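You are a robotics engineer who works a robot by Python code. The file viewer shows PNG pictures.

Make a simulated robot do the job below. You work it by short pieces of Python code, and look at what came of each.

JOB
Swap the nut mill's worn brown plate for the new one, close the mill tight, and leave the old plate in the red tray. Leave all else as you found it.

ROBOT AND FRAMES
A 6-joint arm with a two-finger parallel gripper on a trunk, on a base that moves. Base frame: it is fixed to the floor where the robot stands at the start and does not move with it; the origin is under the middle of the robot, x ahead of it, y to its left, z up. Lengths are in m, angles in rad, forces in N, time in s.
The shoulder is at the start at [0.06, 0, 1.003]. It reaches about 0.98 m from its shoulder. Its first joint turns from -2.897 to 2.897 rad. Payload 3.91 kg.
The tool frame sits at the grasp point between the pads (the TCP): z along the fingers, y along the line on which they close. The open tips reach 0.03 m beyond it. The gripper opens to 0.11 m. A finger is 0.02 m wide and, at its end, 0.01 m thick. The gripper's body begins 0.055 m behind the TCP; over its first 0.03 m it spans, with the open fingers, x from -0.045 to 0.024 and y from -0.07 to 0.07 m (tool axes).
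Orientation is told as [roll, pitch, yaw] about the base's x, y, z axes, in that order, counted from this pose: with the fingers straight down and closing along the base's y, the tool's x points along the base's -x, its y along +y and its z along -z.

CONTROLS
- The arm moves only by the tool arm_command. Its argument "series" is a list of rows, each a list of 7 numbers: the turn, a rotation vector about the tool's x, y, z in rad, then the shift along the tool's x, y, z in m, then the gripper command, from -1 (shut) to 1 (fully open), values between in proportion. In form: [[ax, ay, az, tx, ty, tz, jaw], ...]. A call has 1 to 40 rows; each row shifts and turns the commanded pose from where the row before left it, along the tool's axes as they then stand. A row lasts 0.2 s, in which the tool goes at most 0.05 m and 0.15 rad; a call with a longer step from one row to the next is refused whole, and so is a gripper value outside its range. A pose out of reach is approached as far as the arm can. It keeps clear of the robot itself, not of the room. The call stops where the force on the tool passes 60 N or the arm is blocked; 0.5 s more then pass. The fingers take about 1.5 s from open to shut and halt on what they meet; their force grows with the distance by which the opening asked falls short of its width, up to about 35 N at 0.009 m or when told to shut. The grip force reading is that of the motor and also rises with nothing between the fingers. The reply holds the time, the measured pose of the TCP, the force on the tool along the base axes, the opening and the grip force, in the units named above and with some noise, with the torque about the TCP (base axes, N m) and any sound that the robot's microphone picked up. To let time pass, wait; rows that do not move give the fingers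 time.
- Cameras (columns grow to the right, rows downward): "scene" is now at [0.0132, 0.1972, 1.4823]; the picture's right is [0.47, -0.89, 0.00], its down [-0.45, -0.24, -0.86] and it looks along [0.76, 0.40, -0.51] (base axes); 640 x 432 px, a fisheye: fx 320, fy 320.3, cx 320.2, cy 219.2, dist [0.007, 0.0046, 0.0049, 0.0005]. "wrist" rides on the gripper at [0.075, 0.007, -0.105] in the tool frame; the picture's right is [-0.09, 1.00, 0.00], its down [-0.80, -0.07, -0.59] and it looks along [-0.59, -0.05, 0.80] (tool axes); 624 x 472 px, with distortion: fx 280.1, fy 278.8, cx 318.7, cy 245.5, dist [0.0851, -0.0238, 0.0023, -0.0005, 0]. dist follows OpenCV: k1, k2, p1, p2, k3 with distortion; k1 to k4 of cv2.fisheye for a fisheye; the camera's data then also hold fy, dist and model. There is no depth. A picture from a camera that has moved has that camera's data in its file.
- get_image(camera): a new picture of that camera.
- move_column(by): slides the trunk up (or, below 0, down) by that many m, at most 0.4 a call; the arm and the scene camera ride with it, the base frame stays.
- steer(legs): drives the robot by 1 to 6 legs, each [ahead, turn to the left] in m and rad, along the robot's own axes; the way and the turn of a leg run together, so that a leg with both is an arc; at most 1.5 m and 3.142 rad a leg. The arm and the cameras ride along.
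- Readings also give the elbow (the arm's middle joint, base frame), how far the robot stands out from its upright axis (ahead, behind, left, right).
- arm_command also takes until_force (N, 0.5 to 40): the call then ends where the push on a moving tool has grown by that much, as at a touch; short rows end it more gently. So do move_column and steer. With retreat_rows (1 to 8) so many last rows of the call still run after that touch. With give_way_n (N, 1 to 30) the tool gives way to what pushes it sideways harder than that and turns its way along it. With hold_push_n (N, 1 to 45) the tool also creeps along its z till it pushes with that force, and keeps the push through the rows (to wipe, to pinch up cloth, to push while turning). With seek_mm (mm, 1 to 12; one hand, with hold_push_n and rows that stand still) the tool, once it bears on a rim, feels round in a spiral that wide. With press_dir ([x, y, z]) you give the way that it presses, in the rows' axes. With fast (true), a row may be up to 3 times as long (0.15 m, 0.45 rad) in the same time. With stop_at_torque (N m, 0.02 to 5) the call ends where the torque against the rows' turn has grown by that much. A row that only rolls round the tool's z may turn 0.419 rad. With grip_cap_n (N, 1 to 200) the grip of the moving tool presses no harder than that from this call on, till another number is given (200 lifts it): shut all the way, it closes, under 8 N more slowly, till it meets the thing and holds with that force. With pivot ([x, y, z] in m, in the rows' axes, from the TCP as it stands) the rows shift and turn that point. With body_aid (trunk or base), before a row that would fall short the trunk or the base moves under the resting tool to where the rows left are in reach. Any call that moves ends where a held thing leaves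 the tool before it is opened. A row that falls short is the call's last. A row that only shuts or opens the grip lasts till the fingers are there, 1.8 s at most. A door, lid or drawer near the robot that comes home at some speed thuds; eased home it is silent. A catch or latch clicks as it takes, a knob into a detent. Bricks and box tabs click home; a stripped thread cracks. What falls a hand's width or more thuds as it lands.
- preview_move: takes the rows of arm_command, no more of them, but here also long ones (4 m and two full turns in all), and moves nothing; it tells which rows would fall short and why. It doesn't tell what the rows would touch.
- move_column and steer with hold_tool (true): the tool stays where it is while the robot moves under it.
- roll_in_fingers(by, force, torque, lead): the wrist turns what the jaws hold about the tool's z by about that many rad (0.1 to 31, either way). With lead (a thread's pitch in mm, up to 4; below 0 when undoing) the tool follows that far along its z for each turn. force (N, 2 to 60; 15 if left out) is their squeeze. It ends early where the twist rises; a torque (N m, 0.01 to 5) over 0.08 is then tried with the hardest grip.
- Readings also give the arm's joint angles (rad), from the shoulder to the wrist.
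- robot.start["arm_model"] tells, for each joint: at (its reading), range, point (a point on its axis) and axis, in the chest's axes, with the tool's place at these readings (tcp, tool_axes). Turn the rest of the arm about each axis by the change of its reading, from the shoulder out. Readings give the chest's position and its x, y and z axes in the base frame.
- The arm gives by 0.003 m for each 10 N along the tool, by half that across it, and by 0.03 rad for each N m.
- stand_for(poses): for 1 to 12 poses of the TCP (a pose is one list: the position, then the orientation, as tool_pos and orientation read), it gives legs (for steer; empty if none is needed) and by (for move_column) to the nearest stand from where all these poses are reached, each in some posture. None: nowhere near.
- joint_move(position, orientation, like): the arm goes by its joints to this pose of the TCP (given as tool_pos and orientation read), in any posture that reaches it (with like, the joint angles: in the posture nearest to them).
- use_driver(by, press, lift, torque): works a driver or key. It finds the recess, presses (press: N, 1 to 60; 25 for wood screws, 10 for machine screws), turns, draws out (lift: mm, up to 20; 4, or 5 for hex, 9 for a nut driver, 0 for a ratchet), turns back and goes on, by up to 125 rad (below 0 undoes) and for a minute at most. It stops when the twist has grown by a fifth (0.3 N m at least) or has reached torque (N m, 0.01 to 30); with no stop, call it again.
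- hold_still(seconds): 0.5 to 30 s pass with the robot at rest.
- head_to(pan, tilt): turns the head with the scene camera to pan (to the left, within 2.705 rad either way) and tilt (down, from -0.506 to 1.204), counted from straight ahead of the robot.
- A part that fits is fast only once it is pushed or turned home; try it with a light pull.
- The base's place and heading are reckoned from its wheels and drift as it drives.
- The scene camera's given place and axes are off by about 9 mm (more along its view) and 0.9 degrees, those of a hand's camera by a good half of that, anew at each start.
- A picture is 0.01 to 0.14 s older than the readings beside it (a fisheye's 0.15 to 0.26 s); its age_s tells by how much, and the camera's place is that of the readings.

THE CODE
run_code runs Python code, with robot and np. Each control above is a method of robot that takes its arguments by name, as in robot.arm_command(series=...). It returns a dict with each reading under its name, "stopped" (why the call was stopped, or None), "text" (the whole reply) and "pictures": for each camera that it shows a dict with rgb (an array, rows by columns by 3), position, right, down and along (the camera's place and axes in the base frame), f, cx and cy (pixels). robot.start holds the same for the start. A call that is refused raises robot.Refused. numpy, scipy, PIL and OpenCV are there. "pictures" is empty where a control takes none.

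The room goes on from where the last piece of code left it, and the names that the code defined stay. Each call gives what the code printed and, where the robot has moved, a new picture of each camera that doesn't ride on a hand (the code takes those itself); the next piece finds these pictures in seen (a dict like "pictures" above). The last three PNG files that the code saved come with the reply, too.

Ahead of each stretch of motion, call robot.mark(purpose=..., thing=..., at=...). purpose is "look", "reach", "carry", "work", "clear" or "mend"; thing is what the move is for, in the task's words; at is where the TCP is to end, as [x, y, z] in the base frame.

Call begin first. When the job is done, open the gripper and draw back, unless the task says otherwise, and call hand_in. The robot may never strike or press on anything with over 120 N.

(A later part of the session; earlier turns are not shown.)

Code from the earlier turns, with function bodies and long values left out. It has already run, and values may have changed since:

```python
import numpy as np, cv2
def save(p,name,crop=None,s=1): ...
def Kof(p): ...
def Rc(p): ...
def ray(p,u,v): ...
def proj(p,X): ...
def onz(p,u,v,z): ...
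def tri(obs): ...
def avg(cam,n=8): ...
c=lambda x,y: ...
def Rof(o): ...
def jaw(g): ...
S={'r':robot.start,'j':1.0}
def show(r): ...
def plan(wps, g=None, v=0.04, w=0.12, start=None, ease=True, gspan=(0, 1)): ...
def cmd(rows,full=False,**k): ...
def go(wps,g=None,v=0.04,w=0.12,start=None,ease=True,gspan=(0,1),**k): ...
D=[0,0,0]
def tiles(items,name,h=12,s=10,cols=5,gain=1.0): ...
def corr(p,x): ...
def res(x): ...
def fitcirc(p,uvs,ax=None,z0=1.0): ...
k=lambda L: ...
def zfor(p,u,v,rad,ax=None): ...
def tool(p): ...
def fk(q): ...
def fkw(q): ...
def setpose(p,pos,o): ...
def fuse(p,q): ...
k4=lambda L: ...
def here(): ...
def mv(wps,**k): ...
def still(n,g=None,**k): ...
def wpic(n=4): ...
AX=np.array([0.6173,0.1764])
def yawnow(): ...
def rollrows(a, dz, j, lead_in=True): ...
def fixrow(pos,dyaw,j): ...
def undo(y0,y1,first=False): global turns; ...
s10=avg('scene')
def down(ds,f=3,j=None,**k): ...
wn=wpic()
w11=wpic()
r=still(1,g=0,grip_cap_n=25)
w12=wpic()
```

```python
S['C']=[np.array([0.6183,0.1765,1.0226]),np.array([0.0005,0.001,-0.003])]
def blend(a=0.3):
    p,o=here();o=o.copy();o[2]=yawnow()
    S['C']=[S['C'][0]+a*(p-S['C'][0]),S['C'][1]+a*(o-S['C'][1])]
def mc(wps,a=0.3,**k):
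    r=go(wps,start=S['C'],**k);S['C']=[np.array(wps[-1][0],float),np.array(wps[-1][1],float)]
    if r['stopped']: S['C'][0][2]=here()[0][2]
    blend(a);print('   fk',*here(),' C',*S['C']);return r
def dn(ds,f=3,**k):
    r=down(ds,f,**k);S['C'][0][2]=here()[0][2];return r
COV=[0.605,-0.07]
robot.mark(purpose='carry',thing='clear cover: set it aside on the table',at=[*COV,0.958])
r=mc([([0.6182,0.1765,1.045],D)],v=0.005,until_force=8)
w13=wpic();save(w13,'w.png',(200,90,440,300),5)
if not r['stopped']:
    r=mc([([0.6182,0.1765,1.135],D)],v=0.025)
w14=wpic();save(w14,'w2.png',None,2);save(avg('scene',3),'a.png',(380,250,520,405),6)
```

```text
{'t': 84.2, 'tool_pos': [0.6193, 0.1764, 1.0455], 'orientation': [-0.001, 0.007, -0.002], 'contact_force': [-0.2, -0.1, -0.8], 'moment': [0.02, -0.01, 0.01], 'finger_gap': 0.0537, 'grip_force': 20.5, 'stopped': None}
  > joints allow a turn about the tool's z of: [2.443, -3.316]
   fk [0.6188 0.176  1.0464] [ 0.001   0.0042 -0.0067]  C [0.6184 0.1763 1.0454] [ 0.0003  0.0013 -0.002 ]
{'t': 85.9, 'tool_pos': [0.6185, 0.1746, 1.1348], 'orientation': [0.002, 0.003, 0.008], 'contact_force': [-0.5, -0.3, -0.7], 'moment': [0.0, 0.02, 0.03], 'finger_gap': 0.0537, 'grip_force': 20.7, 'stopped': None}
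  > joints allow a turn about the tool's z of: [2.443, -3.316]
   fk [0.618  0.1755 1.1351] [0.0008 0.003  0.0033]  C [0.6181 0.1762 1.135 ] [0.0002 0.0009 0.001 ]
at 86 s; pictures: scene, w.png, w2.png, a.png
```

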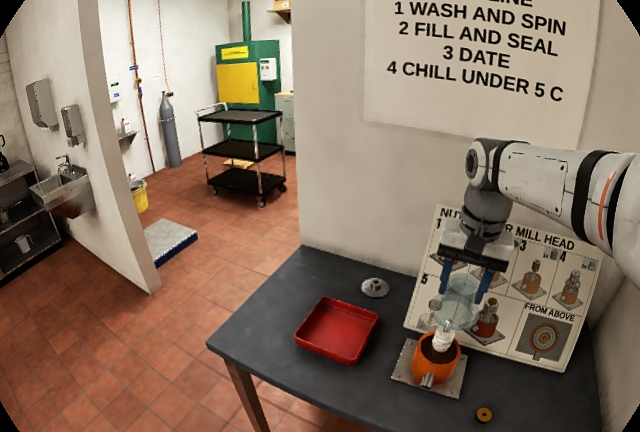

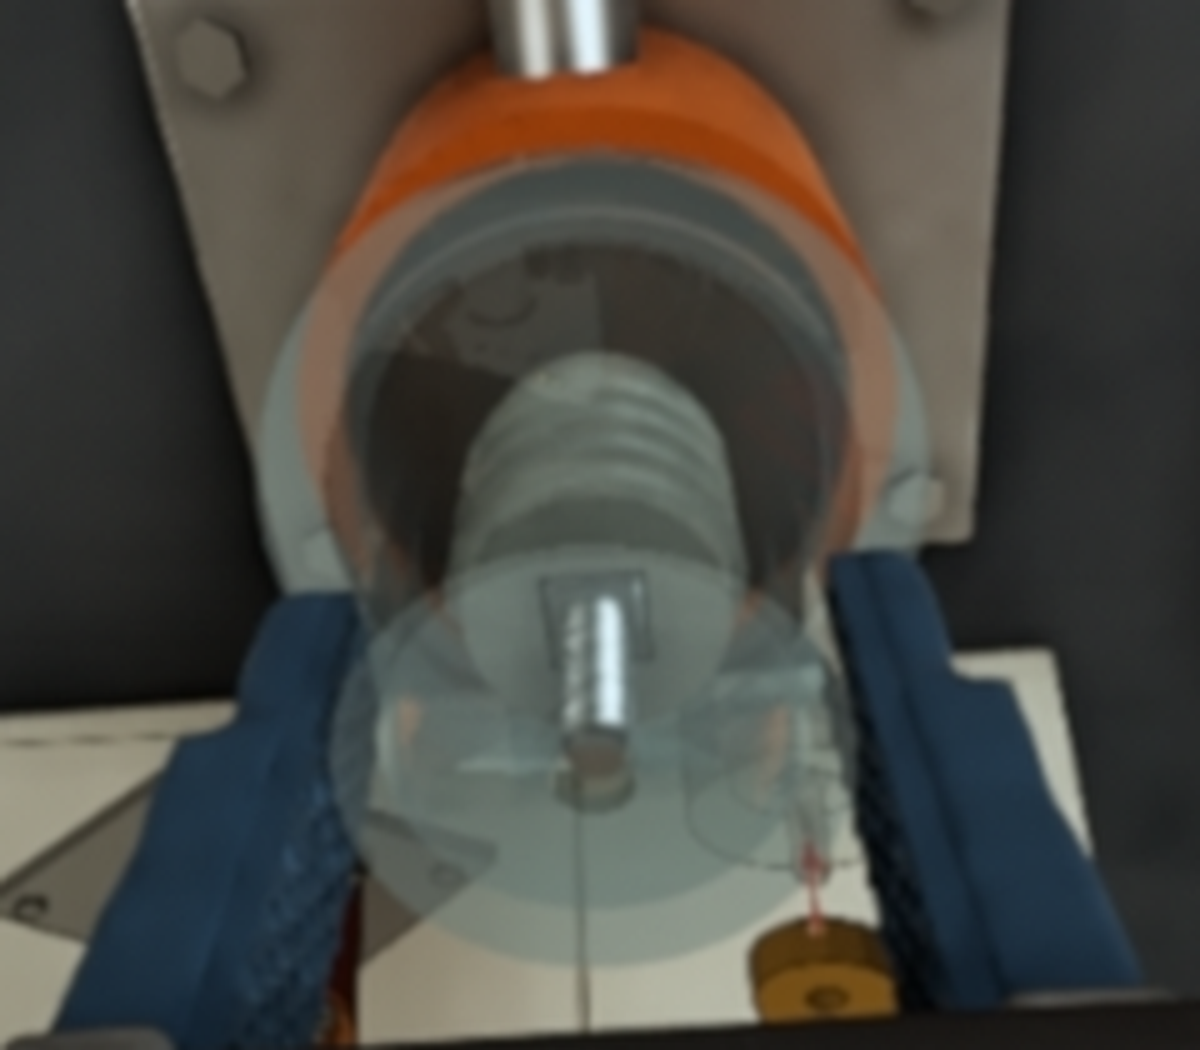

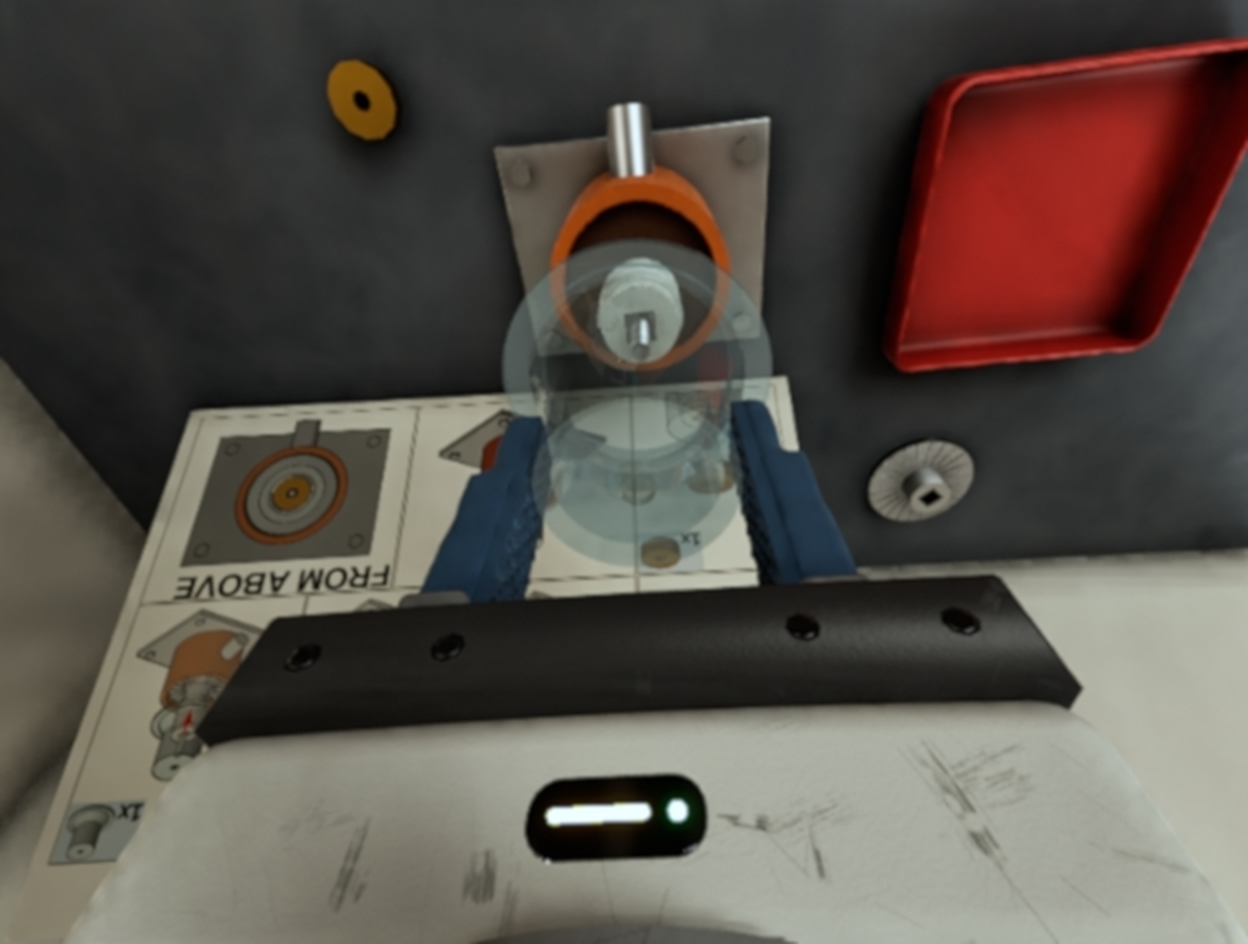

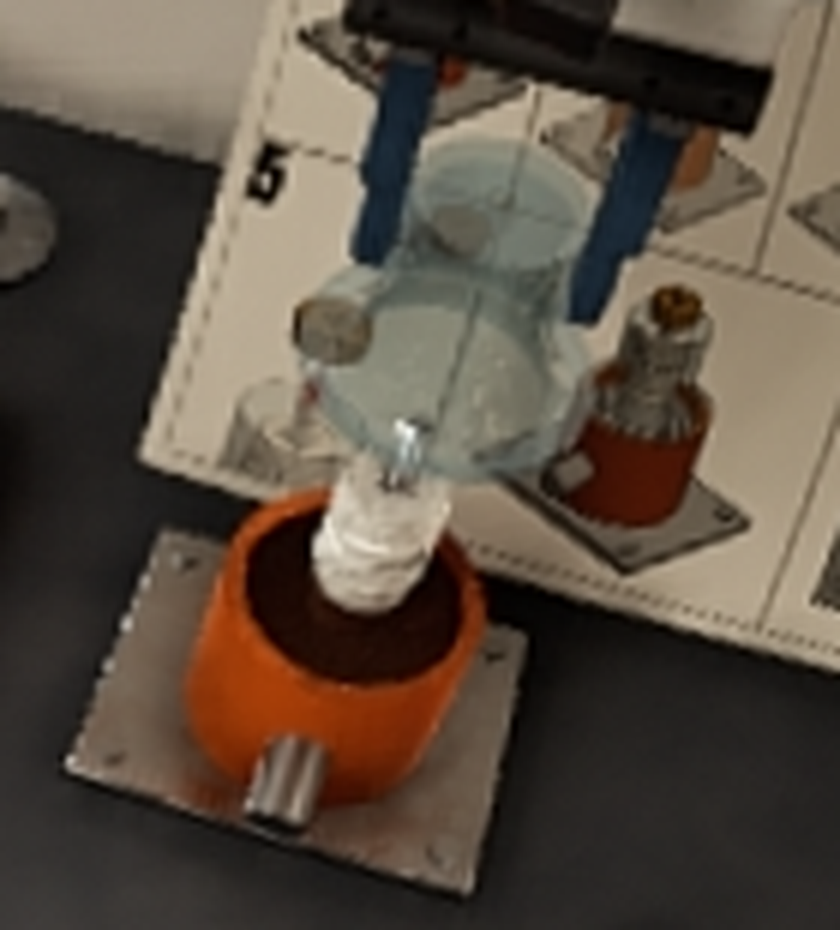

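```python
r=mc([([0.613,0.08,1.135],D),([0.607,-0.03,1.08],D),([*COV,1.01],D),([*COV,0.972],D)])
r=dn([0.004,0.003]+[0.002]*10,3)
w15=wpic();save(w15,'w.png',None,2)
```

```text
{'t': 88.5, 'tool_pos': [0.6048, -0.072, 0.9711], 'orientation': [0.002, 0.003, 0.008], 'contact_force': [-0.6, -0.2, -0.9], 'moment': [0.03, 0.03, -0.01], 'finger_gap': 0.0537, 'grip_force': 20.4, 'stopped': None}
  > joints allow a turn about the tool's z of: [3.142, -2.793]
   fk [ 0.6041 -0.0721  0.9705] [0.0009 0.0043 0.0038]  C [ 0.6047 -0.0706  0.9716] [0.0003 0.0013 0.0011]
{'t': 90.9, 'tool_pos': [0.606, -0.0707, 0.9533], 'orientation': [0.002, 0.001, 0.008], 'contact_force': [-0.3, -1.5, 1.1], 'moment': [0.01, -0.04, -0.05], 'finger_gap': 0.0537, 'grip_force': 21.3, 'stopped': "stopped in row 10: the force on the tool changed by as much as was asked; the commanded pose now lies on the row's line, as far along as the tool got"}
  > joints allow a turn about the tool's z of: [3.142, -2.793]
  > stopped in row 10: the force on the tool changed by as much as was asked; the commanded pose now lies on the row's line, as far along as the tool got
   fk [ 0.6055 -0.0701  0.9537] [0.0017 0.0011 0.0044]
at 91 s; pictures: scene, w.png
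```

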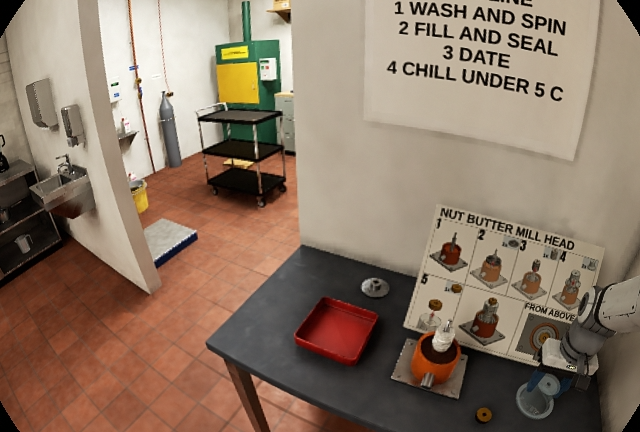

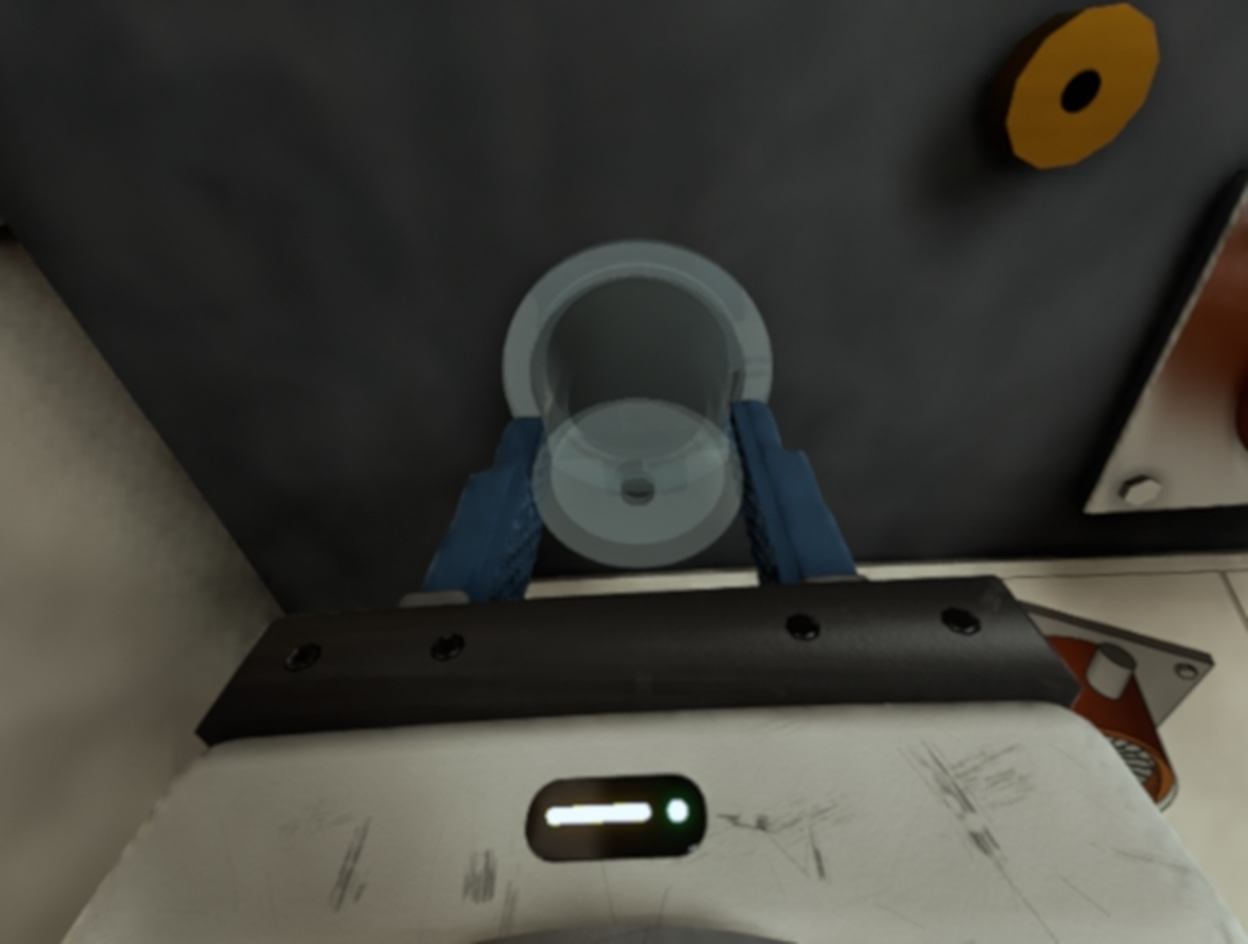

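```python
cov_park=here()
robot.mark(purpose='clear',thing='clear cover',at=[*COV,0.954])
r=still(1,g=0.072);wc=wpic()
robot.mark(purpose='reach',thing='white feed screw of the mill',at=[*AX,1.005])
r=mc([([*COV,1.0],D),([0.608,-0.02,1.06],D),([0.615,0.11,1.088],D),([*AX,1.085],D),([*AX,1.05],D)],g=0.06,gspan=(0.3,0.9))
w16=wpic();save(w16,'w.png',(220,100,420,290),6);s16=avg('scene',4);save(s16,'a.png',(400,305,480,395),10)
```

```text
{'t': 91.6, 'tool_pos': [0.606, -0.0707, 0.953], 'orientation': [0.002, 0.001, 0.008], 'contact_force': [-0.8, 0.7, 0.2], 'moment': [0.0, 0.02, 0.0], 'finger_gap': 0.0716, 'grip_force': 0.1, 'stopped': None}
  > mean force: [-0.05, -0.02, 0.23]
  > joints allow a turn about the tool's z of: [3.142, -2.793]
   fk [ 0.6054 -0.0701  0.9529] [0.002  0.0031 0.0044]
{'t': 94.2, 'tool_pos': [0.6204, 0.1799, 1.0501], 'orientation': [-0.003, -0.003, 0.002], 'contact_force': [-0.9, -0.6, 0.2], 'moment': [-0.01, -0.02, -0.01], 'finger_gap': 0.0608, 'grip_force': 0.2, 'stopped': None}
  > joints allow a turn about the tool's z of: [2.443, -3.316]
   fk [0.6204 0.1779 1.0511] [-0.0014 -0.0034  0.0002]  C [0.6182 0.1769 1.0503] [-0.0004 -0.001   0.0001]
at 94 s; pictures: scene, w.png, a.png
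```

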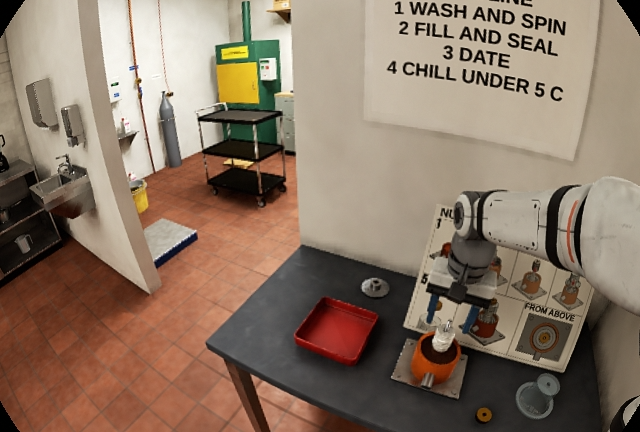

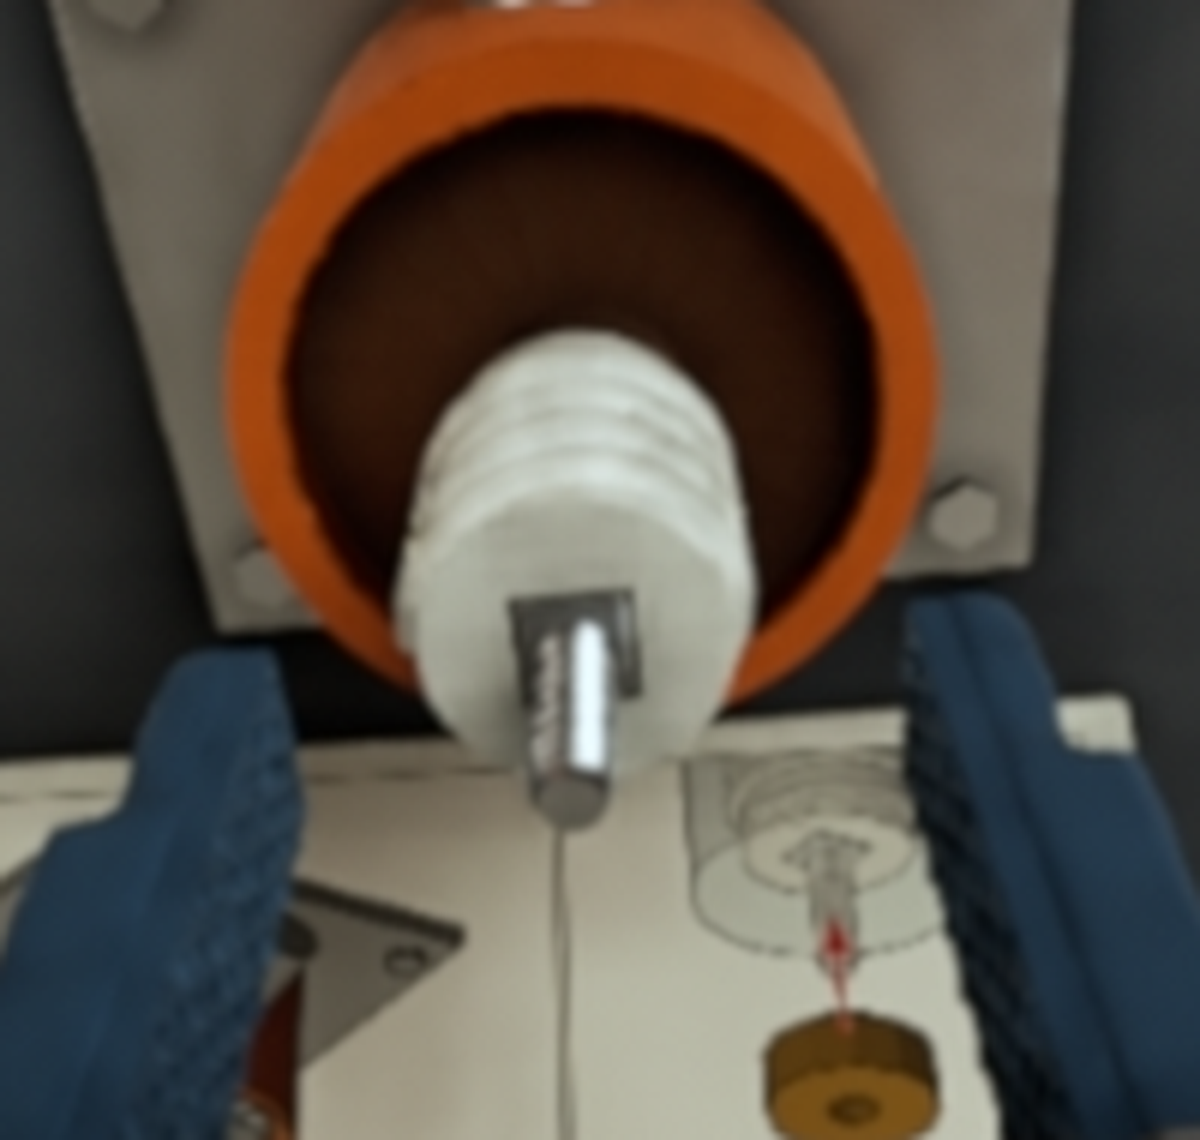

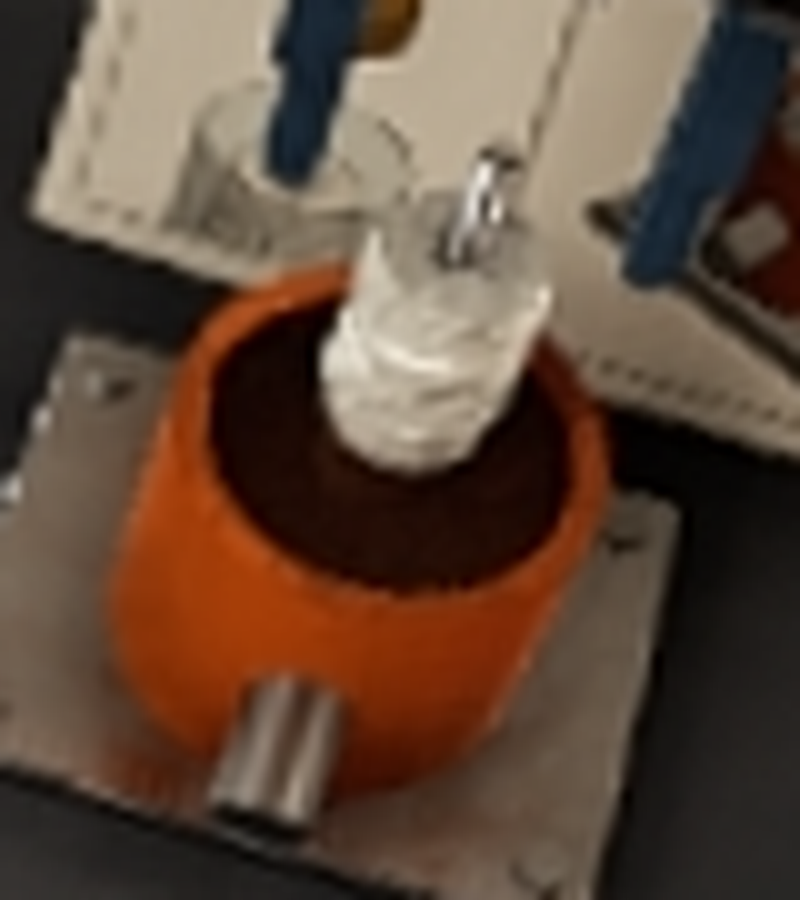

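```python
print('stud',onz(w16,*k4([(571,801)])[0],1.036))
ft,e=fitcirc(w16,k4([(415,620),(735,630),(580,482),(480,755),(670,757)]));print(ft,e)
sq=np.array([onz(w16,*q,ft[0]) for q in k4([(507,600),(634,588),(641,695)])]);print(sq,np.diff(sq,axis=0))
print('bottom',zfor(w16,*k4([(582,328)])[0],0.0185))
print('rim',fitcirc(w16,k4([(280,390),(882,390),(585,103),(350,590),(820,575)])),fitcirc(w16,k4([(226,390),(938,390),(585,35),(340,650),(820,645)])))
robot.mark(purpose='reach',thing='white feed screw of the mill',at=[*AX,1.003])
r=mc([([*AX,1.007],D)],g=0.046,v=0.012)
r=mc([([*AX,1.003],D)],g=0.041)
w17=wpic();save(w17,'w.png',(200,110,440,320),5)
```

```text
stud [0.6173 0.1761 1.036 ]
[1.0065 0.0171] [-0.1 -0.9  0.5  0.5  0. ]
[[0.6118 0.1696 1.0065]
 [0.6116 0.1826 1.0065]
 [0.6241 0.1824 1.0065]] [[-0.0002  0.013   0.    ]
 [ 0.0125 -0.0002  0.    ]]
bottom [0.9645 0.8536]
rim (array([0.9494, 0.0391]), array([ 0.3, -0.5,  0.2,  0.8, -0.7])) (array([0.9504, 0.046 ]), array([-0.1, -0.6,  0.3,  1. , -0.7]))
{'t': 95.7, 'tool_pos': [0.6181, 0.1787, 1.0056], 'orientation': [-0.003, -0.003, 0.002], 'contact_force': [0.0, 0.1, -0.2], 'moment': [-0.01, 0.02, 0.02], 'finger_gap': 0.0462, 'grip_force': 0.0, 'stopped': None}
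  > joints allow a turn about the tool's z of: [2.443, -3.316]
   fk [0.6184 0.178  1.0069] [-0.0012 -0.0034 -0.0015]  C [0.6176 0.1769 1.007 ] [-0.0004 -0.001  -0.0005]
{'t': 96.5, 'tool_pos': [0.6179, 0.1792, 1.0026], 'orientation': [-0.003, -0.003, 0.002], 'contact_force': [-1.0, 0.1, 0.2], 'moment': [0.01, 0.0, 0.0], 'finger_gap': 0.0411, 'grip_force': 0.0, 'stopped': None}
  > joints allow a turn about the tool's z of: [2.443, -3.316]
   fk [0.6178 0.1777 1.0029] [-0.0016 -0.0025 -0.0015]  C [0.6174 0.1768 1.003 ] [-0.0005 -0.0007 -0.0004]
at 97 s; pictures: scene, w.png
```

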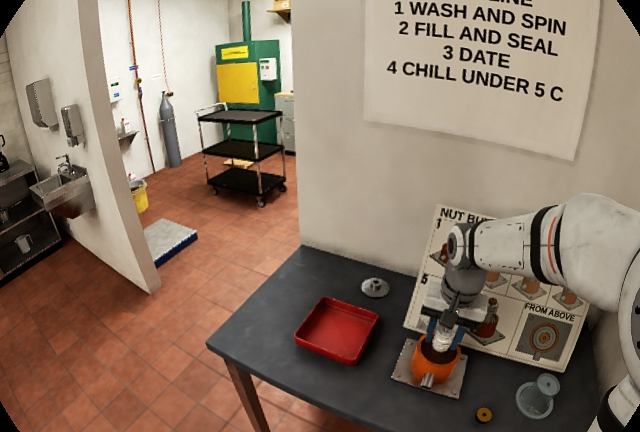

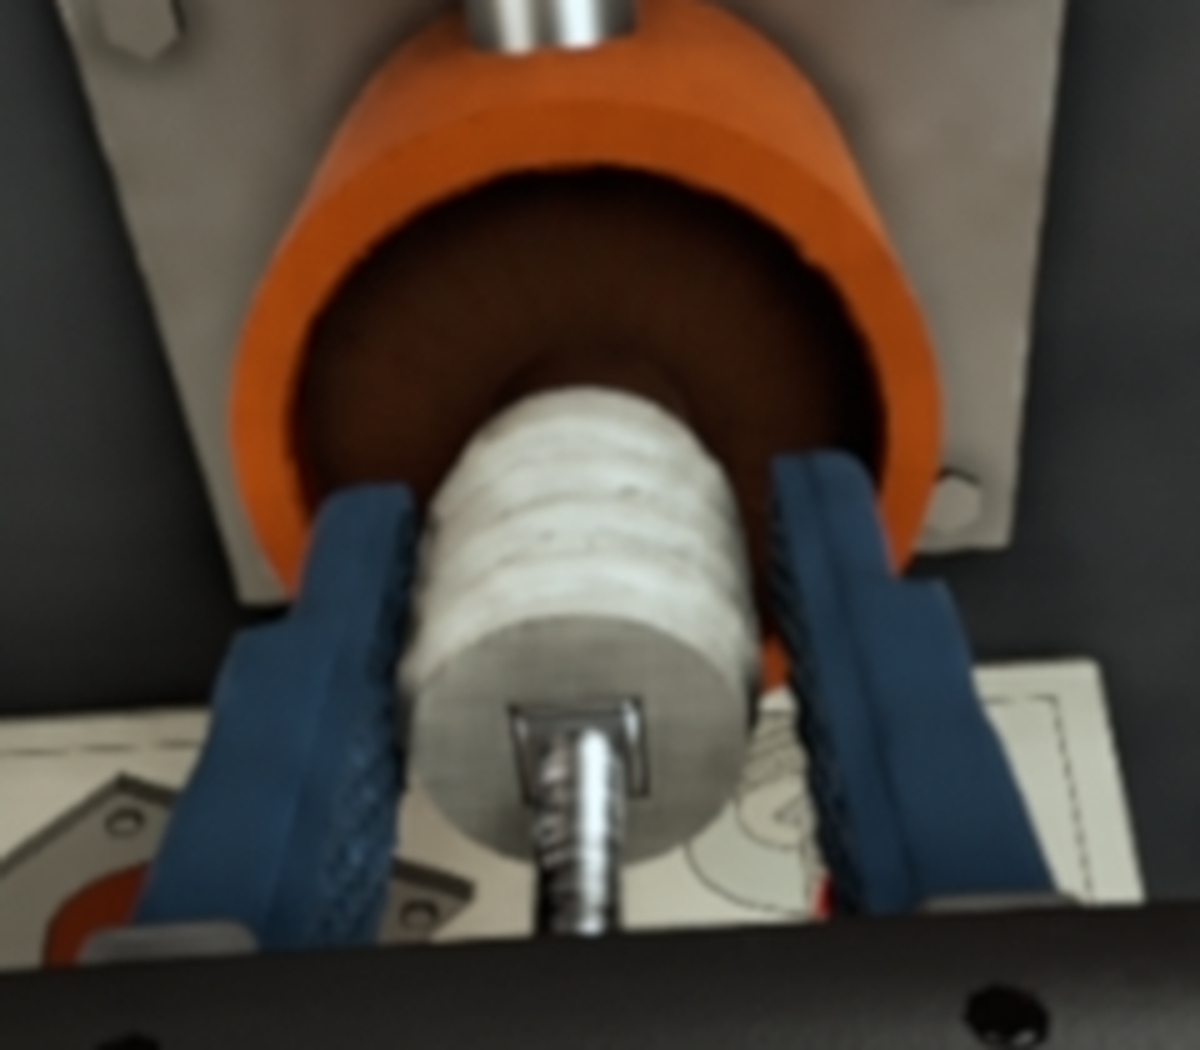

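```python
r=cmd([[0,0,0,0,-0.001,0,jaw(0.037)],[0,0,0,0,0,0,-1]],grip_cap_n=25);S['C'][0][1]-=0.001;blend(0.4);print(here(),S['C'])
fs_pose=here();w18=wpic()
FS=[0.625,0.045]
robot.mark(purpose='carry',thing='white feed screw: set it aside on the table',at=[*FS,0.92])
r=mc([([*S['C'][0][:2],1.055],D)],v=0.005,until_force=10)
if not r['stopped']: r=mc([([*AX,1.098],D)],v=0.02)
w19=wpic();save(w18,'w.png',(200,110,440,320),4);save(w19,'w2.png',(200,80,440,320),4);save(avg('scene',3),'a.png',(380,250,520,405),6)
```

```text
{'t': 97.2, 'tool_pos': [0.6171, 0.1756, 1.0015], 'orientation': [-0.003, -0.003, 0.002], 'contact_force': [-0.5, -0.7, -0.1], 'moment': [-0.03, 0.02, -0.01], 'finger_gap': 0.036, 'grip_force': 22.2, 'stopped': None}
  > joints allow a turn about the tool's z of: [2.443, -3.316]
(array([0.618 , 0.1764, 1.0031]), array([-0.0008, -0.0043,  0.0005])) [array([0.6177, 0.176 , 1.003 ]), array([-0.0006, -0.0022, -0.0001])]
{'t': 100.3, 'tool_pos': [0.6163, 0.1756, 1.0539], 'orientation': [-0.003, -0.003, 0.002], 'contact_force': [0.0, 0.4, -1.1], 'moment': [0.02, 0.03, 0.02], 'finger_gap': 0.036, 'grip_force': 21.9, 'stopped': None}
  > joints allow a turn about the tool's z of: [2.443, -3.316]
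   fk [0.6164 0.1756 1.055 ] [-0.0018 -0.0025  0.0002]  C [0.6173 0.1759 1.055 ] [-0.0005 -0.0008  0.    ]
{'t': 101.7, 'tool_pos': [0.6179, 0.1754, 1.0976], 'orientation': [0.008, 0.001, 0.001], 'contact_force': [-0.5, 0.0, -1.1], 'moment': [0.03, 0.03, 0.03], 'finger_gap': 0.036, 'grip_force': 22.2, 'stopped': None}
  > joints allow a turn about the tool's z of: [2.443, -3.316]
   fk [0.6167 0.175  1.0981] [ 0.0058  0.003  -0.0007]  C [0.6171 0.176  1.098 ] [ 0.0017  0.0009 -0.0002]
at 102 s; pictures: scene, w.png, w2.png, a.png
```

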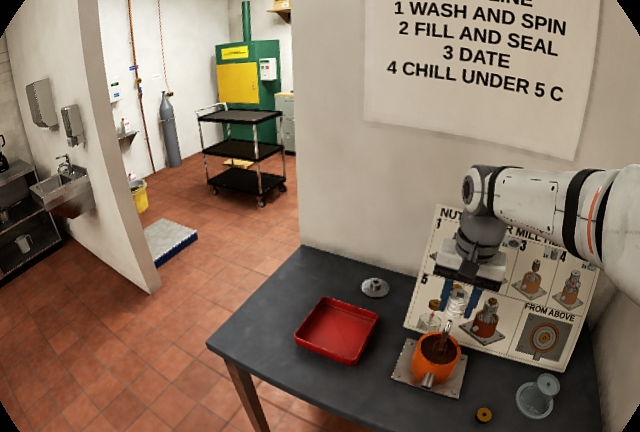

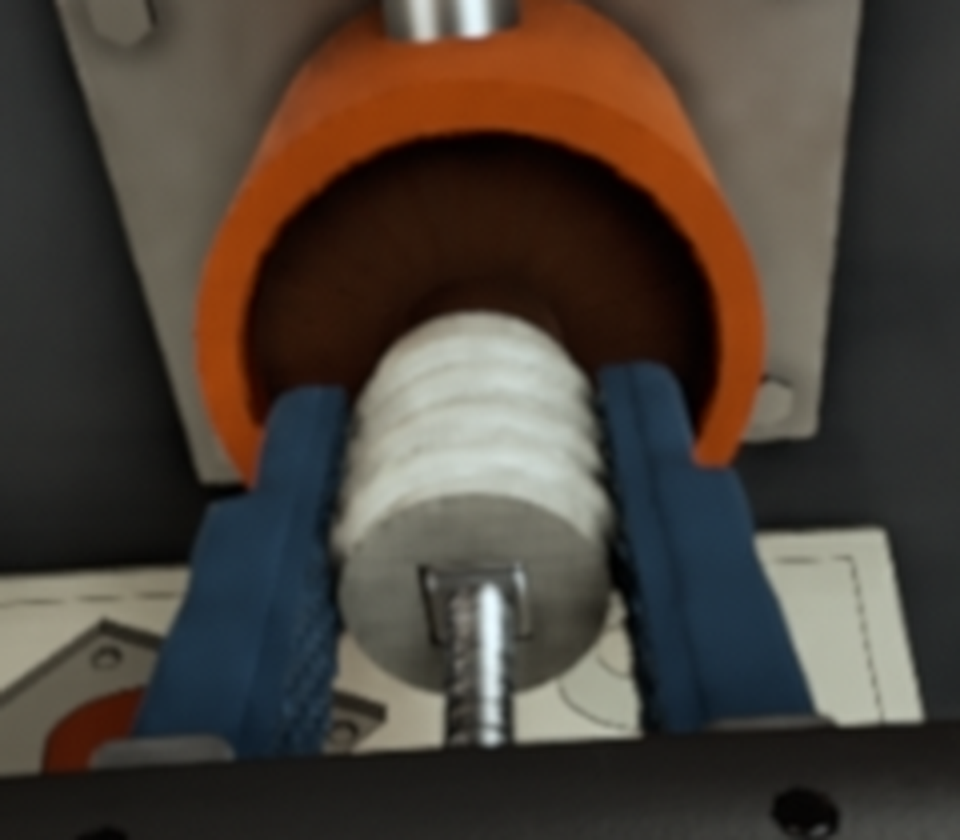

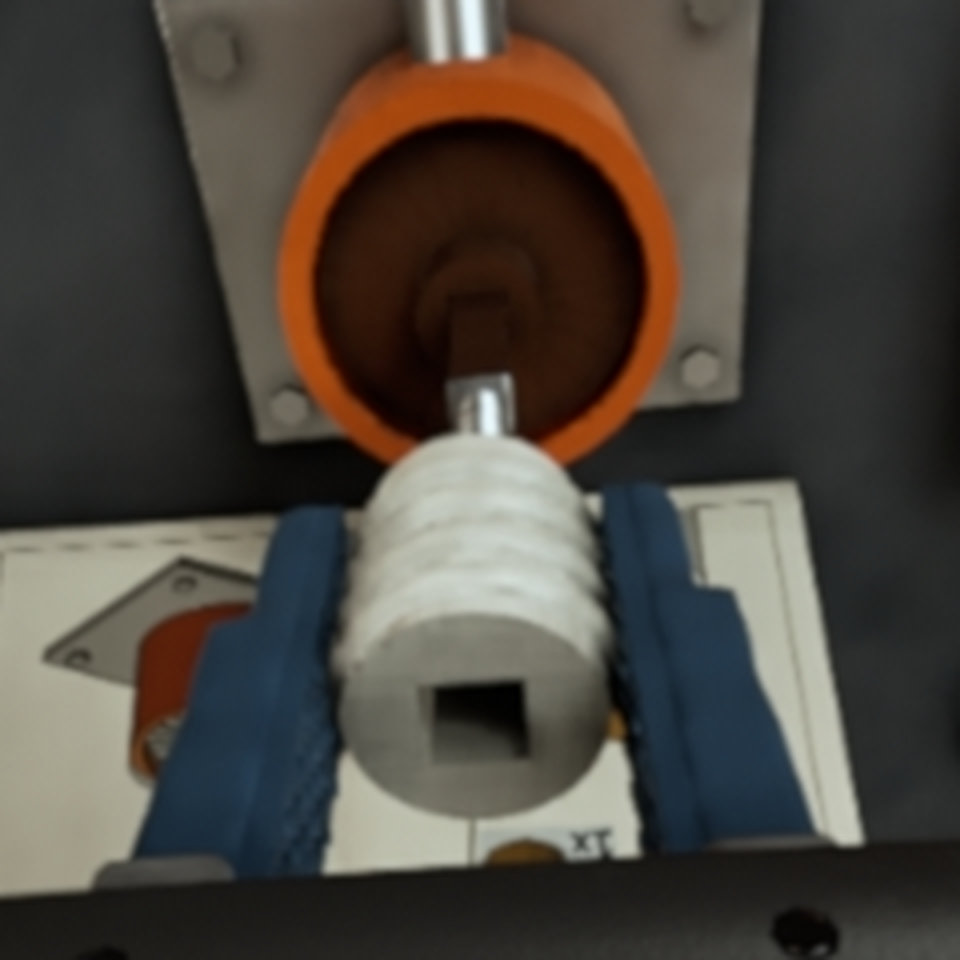

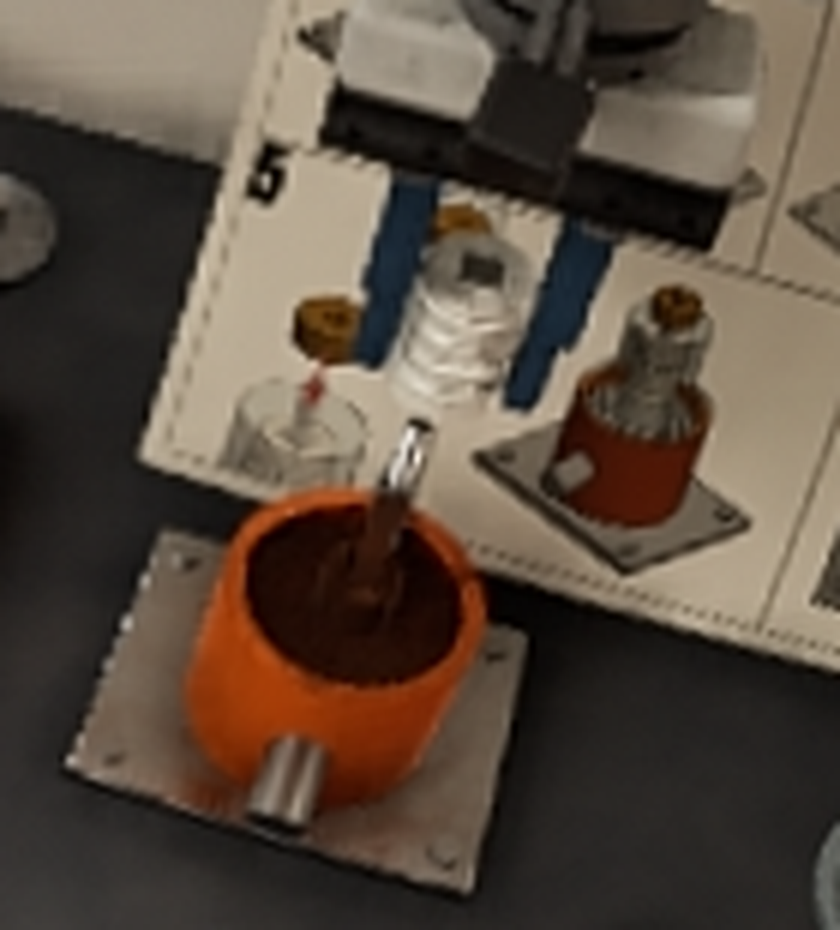

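```python
r=mc([([0.62,0.12,1.098],D),([0.624,0.06,1.05],D),([*FS,0.98],D),([*FS,0.935],D)])
r=dn([0.004,0.003]+[0.002]*10,3)
fs_park=here()
w20=wpic();save(w20,'w.png',None,2)
```

```text
{'t': 103.9, 'tool_pos': [0.6227, 0.0449, 0.9331], 'orientation': [0.001, -0.001, 0.001], 'contact_force': [-1.0, 0.7, -0.6], 'moment': [0.01, -0.01, 0.02], 'finger_gap': 0.036, 'grip_force': 22.2, 'stopped': None}
  > joints allow a turn about the tool's z of: [2.793, -2.967]
   fk [0.6241 0.0434 0.935 ] [ 0.0002 -0.0016 -0.0002]  C [0.6247 0.0445 0.935 ] [ 0.     -0.0005 -0.0001]
{'t': 106.3, 'tool_pos': [0.6253, 0.0452, 0.9157], 'orientation': [0.001, -0.001, 0.003], 'contact_force': [0.1, -0.1, 1.7], 'moment': [-0.01, -0.02, -0.01], 'finger_gap': 0.036, 'grip_force': 21.7, 'stopped': "stopped in row 10: the force on the tool changed by as much as was asked; the commanded pose now lies on the row's line, as far along as the tool got"}
  > joints allow a turn about the tool's z of: [2.793, -3.142]
  > stopped in row 10: the force on the tool changed by as much as was asked; the commanded pose now lies on the row's line, as far along as the tool got
   fk [0.6248 0.0451 0.9171] [ 0.0002 -0.0016 -0.0012]
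at 106 s; pictures: scene, w.png
```

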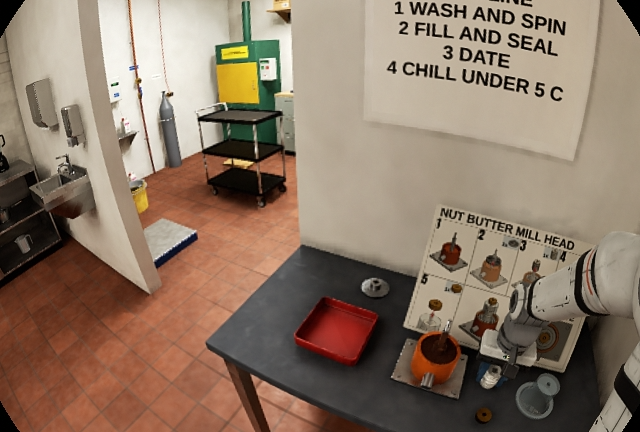

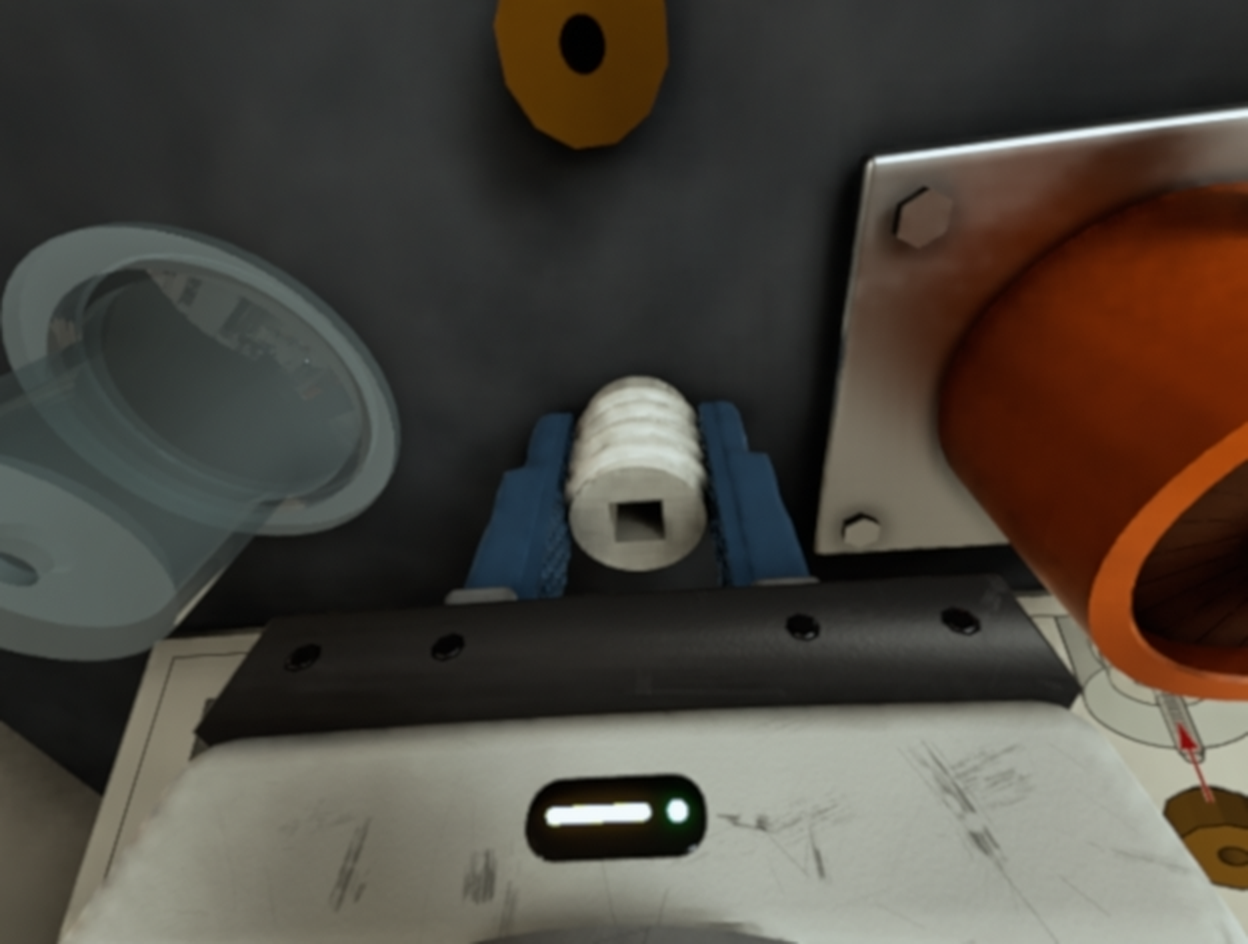

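```python
robot.mark(purpose='clear',thing='white feed screw',at=[*FS,0.917])
r=still(1,g=0.052);wf=wpic()
robot.mark(purpose='reach',thing='worn brown plate',at=[*AX,0.986])
r=mc([([*FS,0.975],D),([0.623,0.07,1.055],D),([0.619,0.13,1.087],D),([*AX,1.085],D),([*AX,1.06],D),([*AX,1.005],D)],g=0.044,gspan=(0.5,1),v=0.035,a=0.15)
w21=wpic();im=dict(w21);im['rgb']=(255*(w21['rgb']/255)**0.6).astype(np.uint8);save(im,'w.png',(200,110,440,320),5);save(wf,'w2.png',(200,110,440,320),4)
```

```text
{'t': 107.0, 'tool_pos': [0.6253, 0.0453, 0.9155], 'orientation': [0.001, -0.001, 0.003], 'contact_force': [-0.2, 0.1, 0.5], 'moment': [0.02, 0.0, 0.03], 'finger_gap': 0.052, 'grip_force': 0.0, 'stopped': None}
  > mean force: [-0.2, 0.19, 0.24]
  > joints allow a turn about the tool's z of: [2.793, -3.142]
   fk [0.6252 0.0449 0.9171] [-0.0009 -0.0037  0.0003]
{'t': 110.0, 'tool_pos': [0.6156, 0.1768, 1.0022], 'orientation': [-0.002, 0.001, 0.003], 'contact_force': [-0.2, -0.1, -0.2], 'moment': [0.0, 0.01, -0.02], 'finger_gap': 0.0428, 'grip_force': 0.1, 'stopped': None}
  > joints allow a turn about the tool's z of: [2.443, -3.316]
   fk [0.6161 0.1762 1.0033] [-0.0021  0.0006 -0.0021]  C [0.6171 0.1764 1.0047] [-0.0003  0.0001 -0.0003]
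at 110 s; pictures: scene, w.png, w2.png
```

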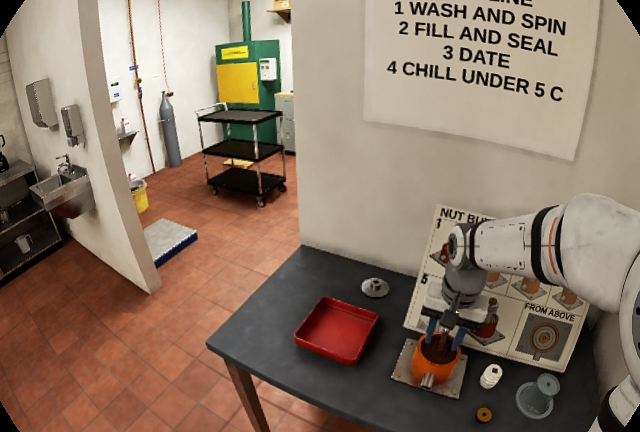

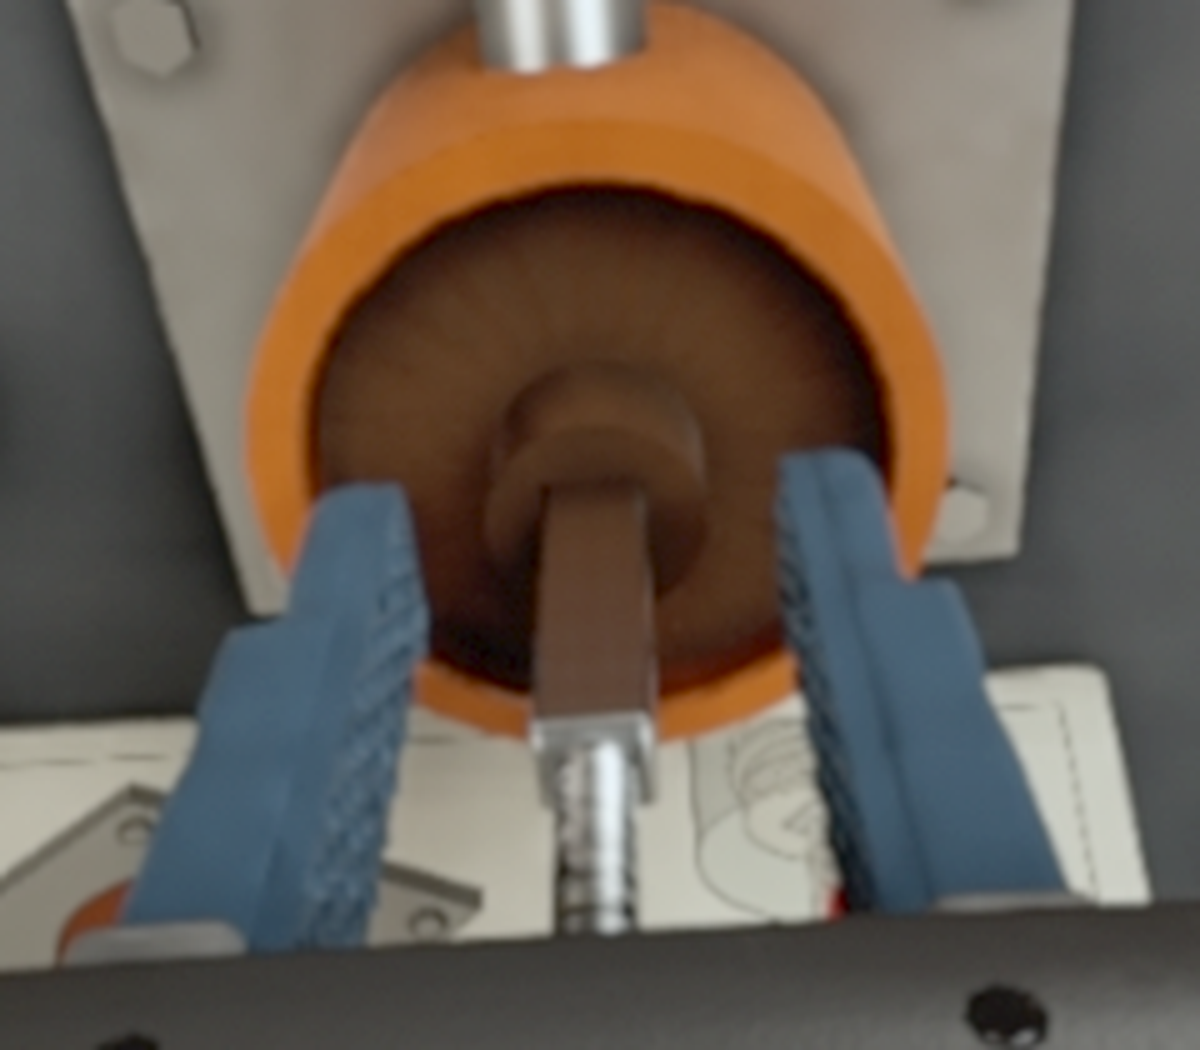

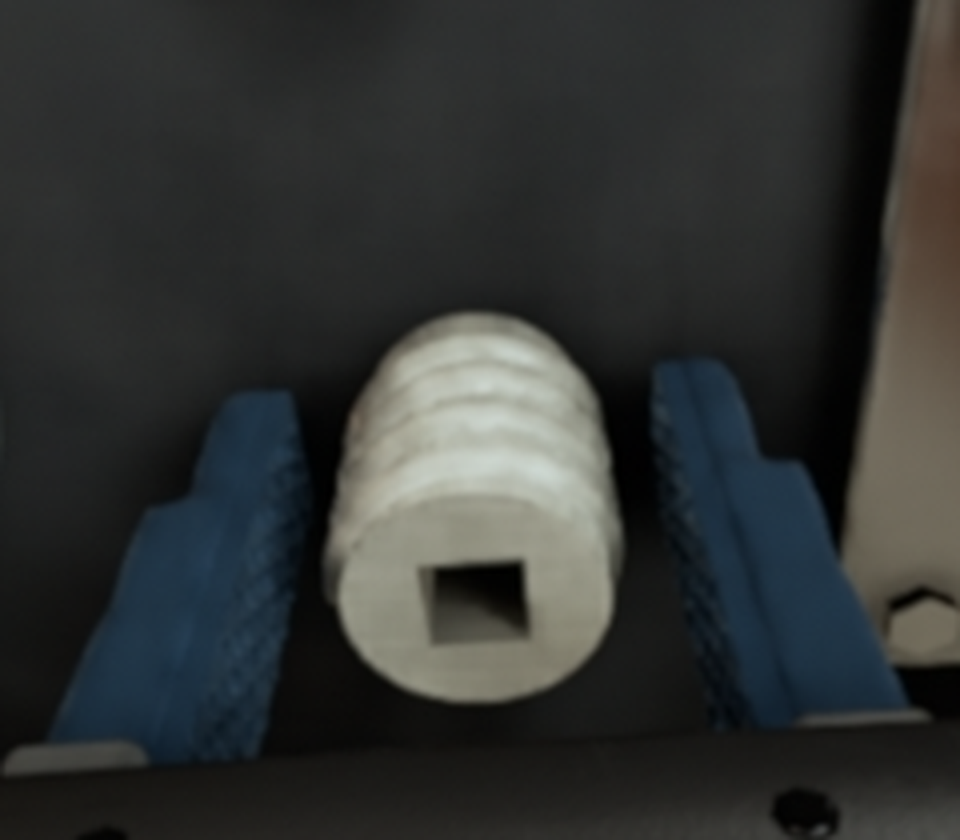

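```python
k5=lambda L:[(200+x/5-.5,110+y/5-.5) for x,y in L]
hb,e=fitcirc(w21,k5([(483,525),(708,515),(595,425),(520,595),(680,580)]));print('hub top',hb,e)
print('hub foot',zfor(w21,*k5([(597,360)])[0],hb[1]))
sq=np.array([onz(w21,*q,1.006) for q in k5([(530,722),(655,712),(655,800),(543,808)])]);print(sq,sq.mean(0))
r=mc([([0.6175,0.1764,0.9855],D)],g=0.034,v=0.004,until_force=3)
w22=wpic();im=dict(w22);im['rgb']=(255*(w22['rgb']/255)**0.6).astype(np.uint8);save(im,'w.png',(200,110,440,320),5)
```

```text
hub top [1.1143 0.0879] [0. 0. 0. 0. 0.]
hub foot [1.1143 0.707 ]
[[0.6133 0.1702 1.006 ]
 [0.6132 0.1825 1.006 ]
 [0.6245 0.1817 1.006 ]
 [0.6246 0.1702 1.006 ]] [0.6189 0.1762 1.006 ]
{'t': 111.9, 'tool_pos': [0.6184, 0.1763, 0.9869], 'orientation': [-0.002, 0.001, 0.003], 'contact_force': [-0.4, 0.8, 0.6], 'moment': [0.0, 0.01, -0.03], 'finger_gap': 0.0349, 'grip_force': 0.0, 'stopped': "stopped in row 7: the force on the tool changed by as much as was asked; the commanded pose now lies on the row's line, as far along as the tool got"}
  > joints allow a turn about the tool's z of: [2.443, -3.316]
  > stopped in row 7: the force on the tool changed by as much as was asked; the commanded pose now lies on the row's line, as far along as the tool got
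   fk [0.6174 0.1764 0.988 ] [-0.002   0.0006 -0.001 ]  C [0.6175 0.1764 0.988 ] [-0.0006  0.0002 -0.0003]
at 112 s; pictures: scene, w.png
```

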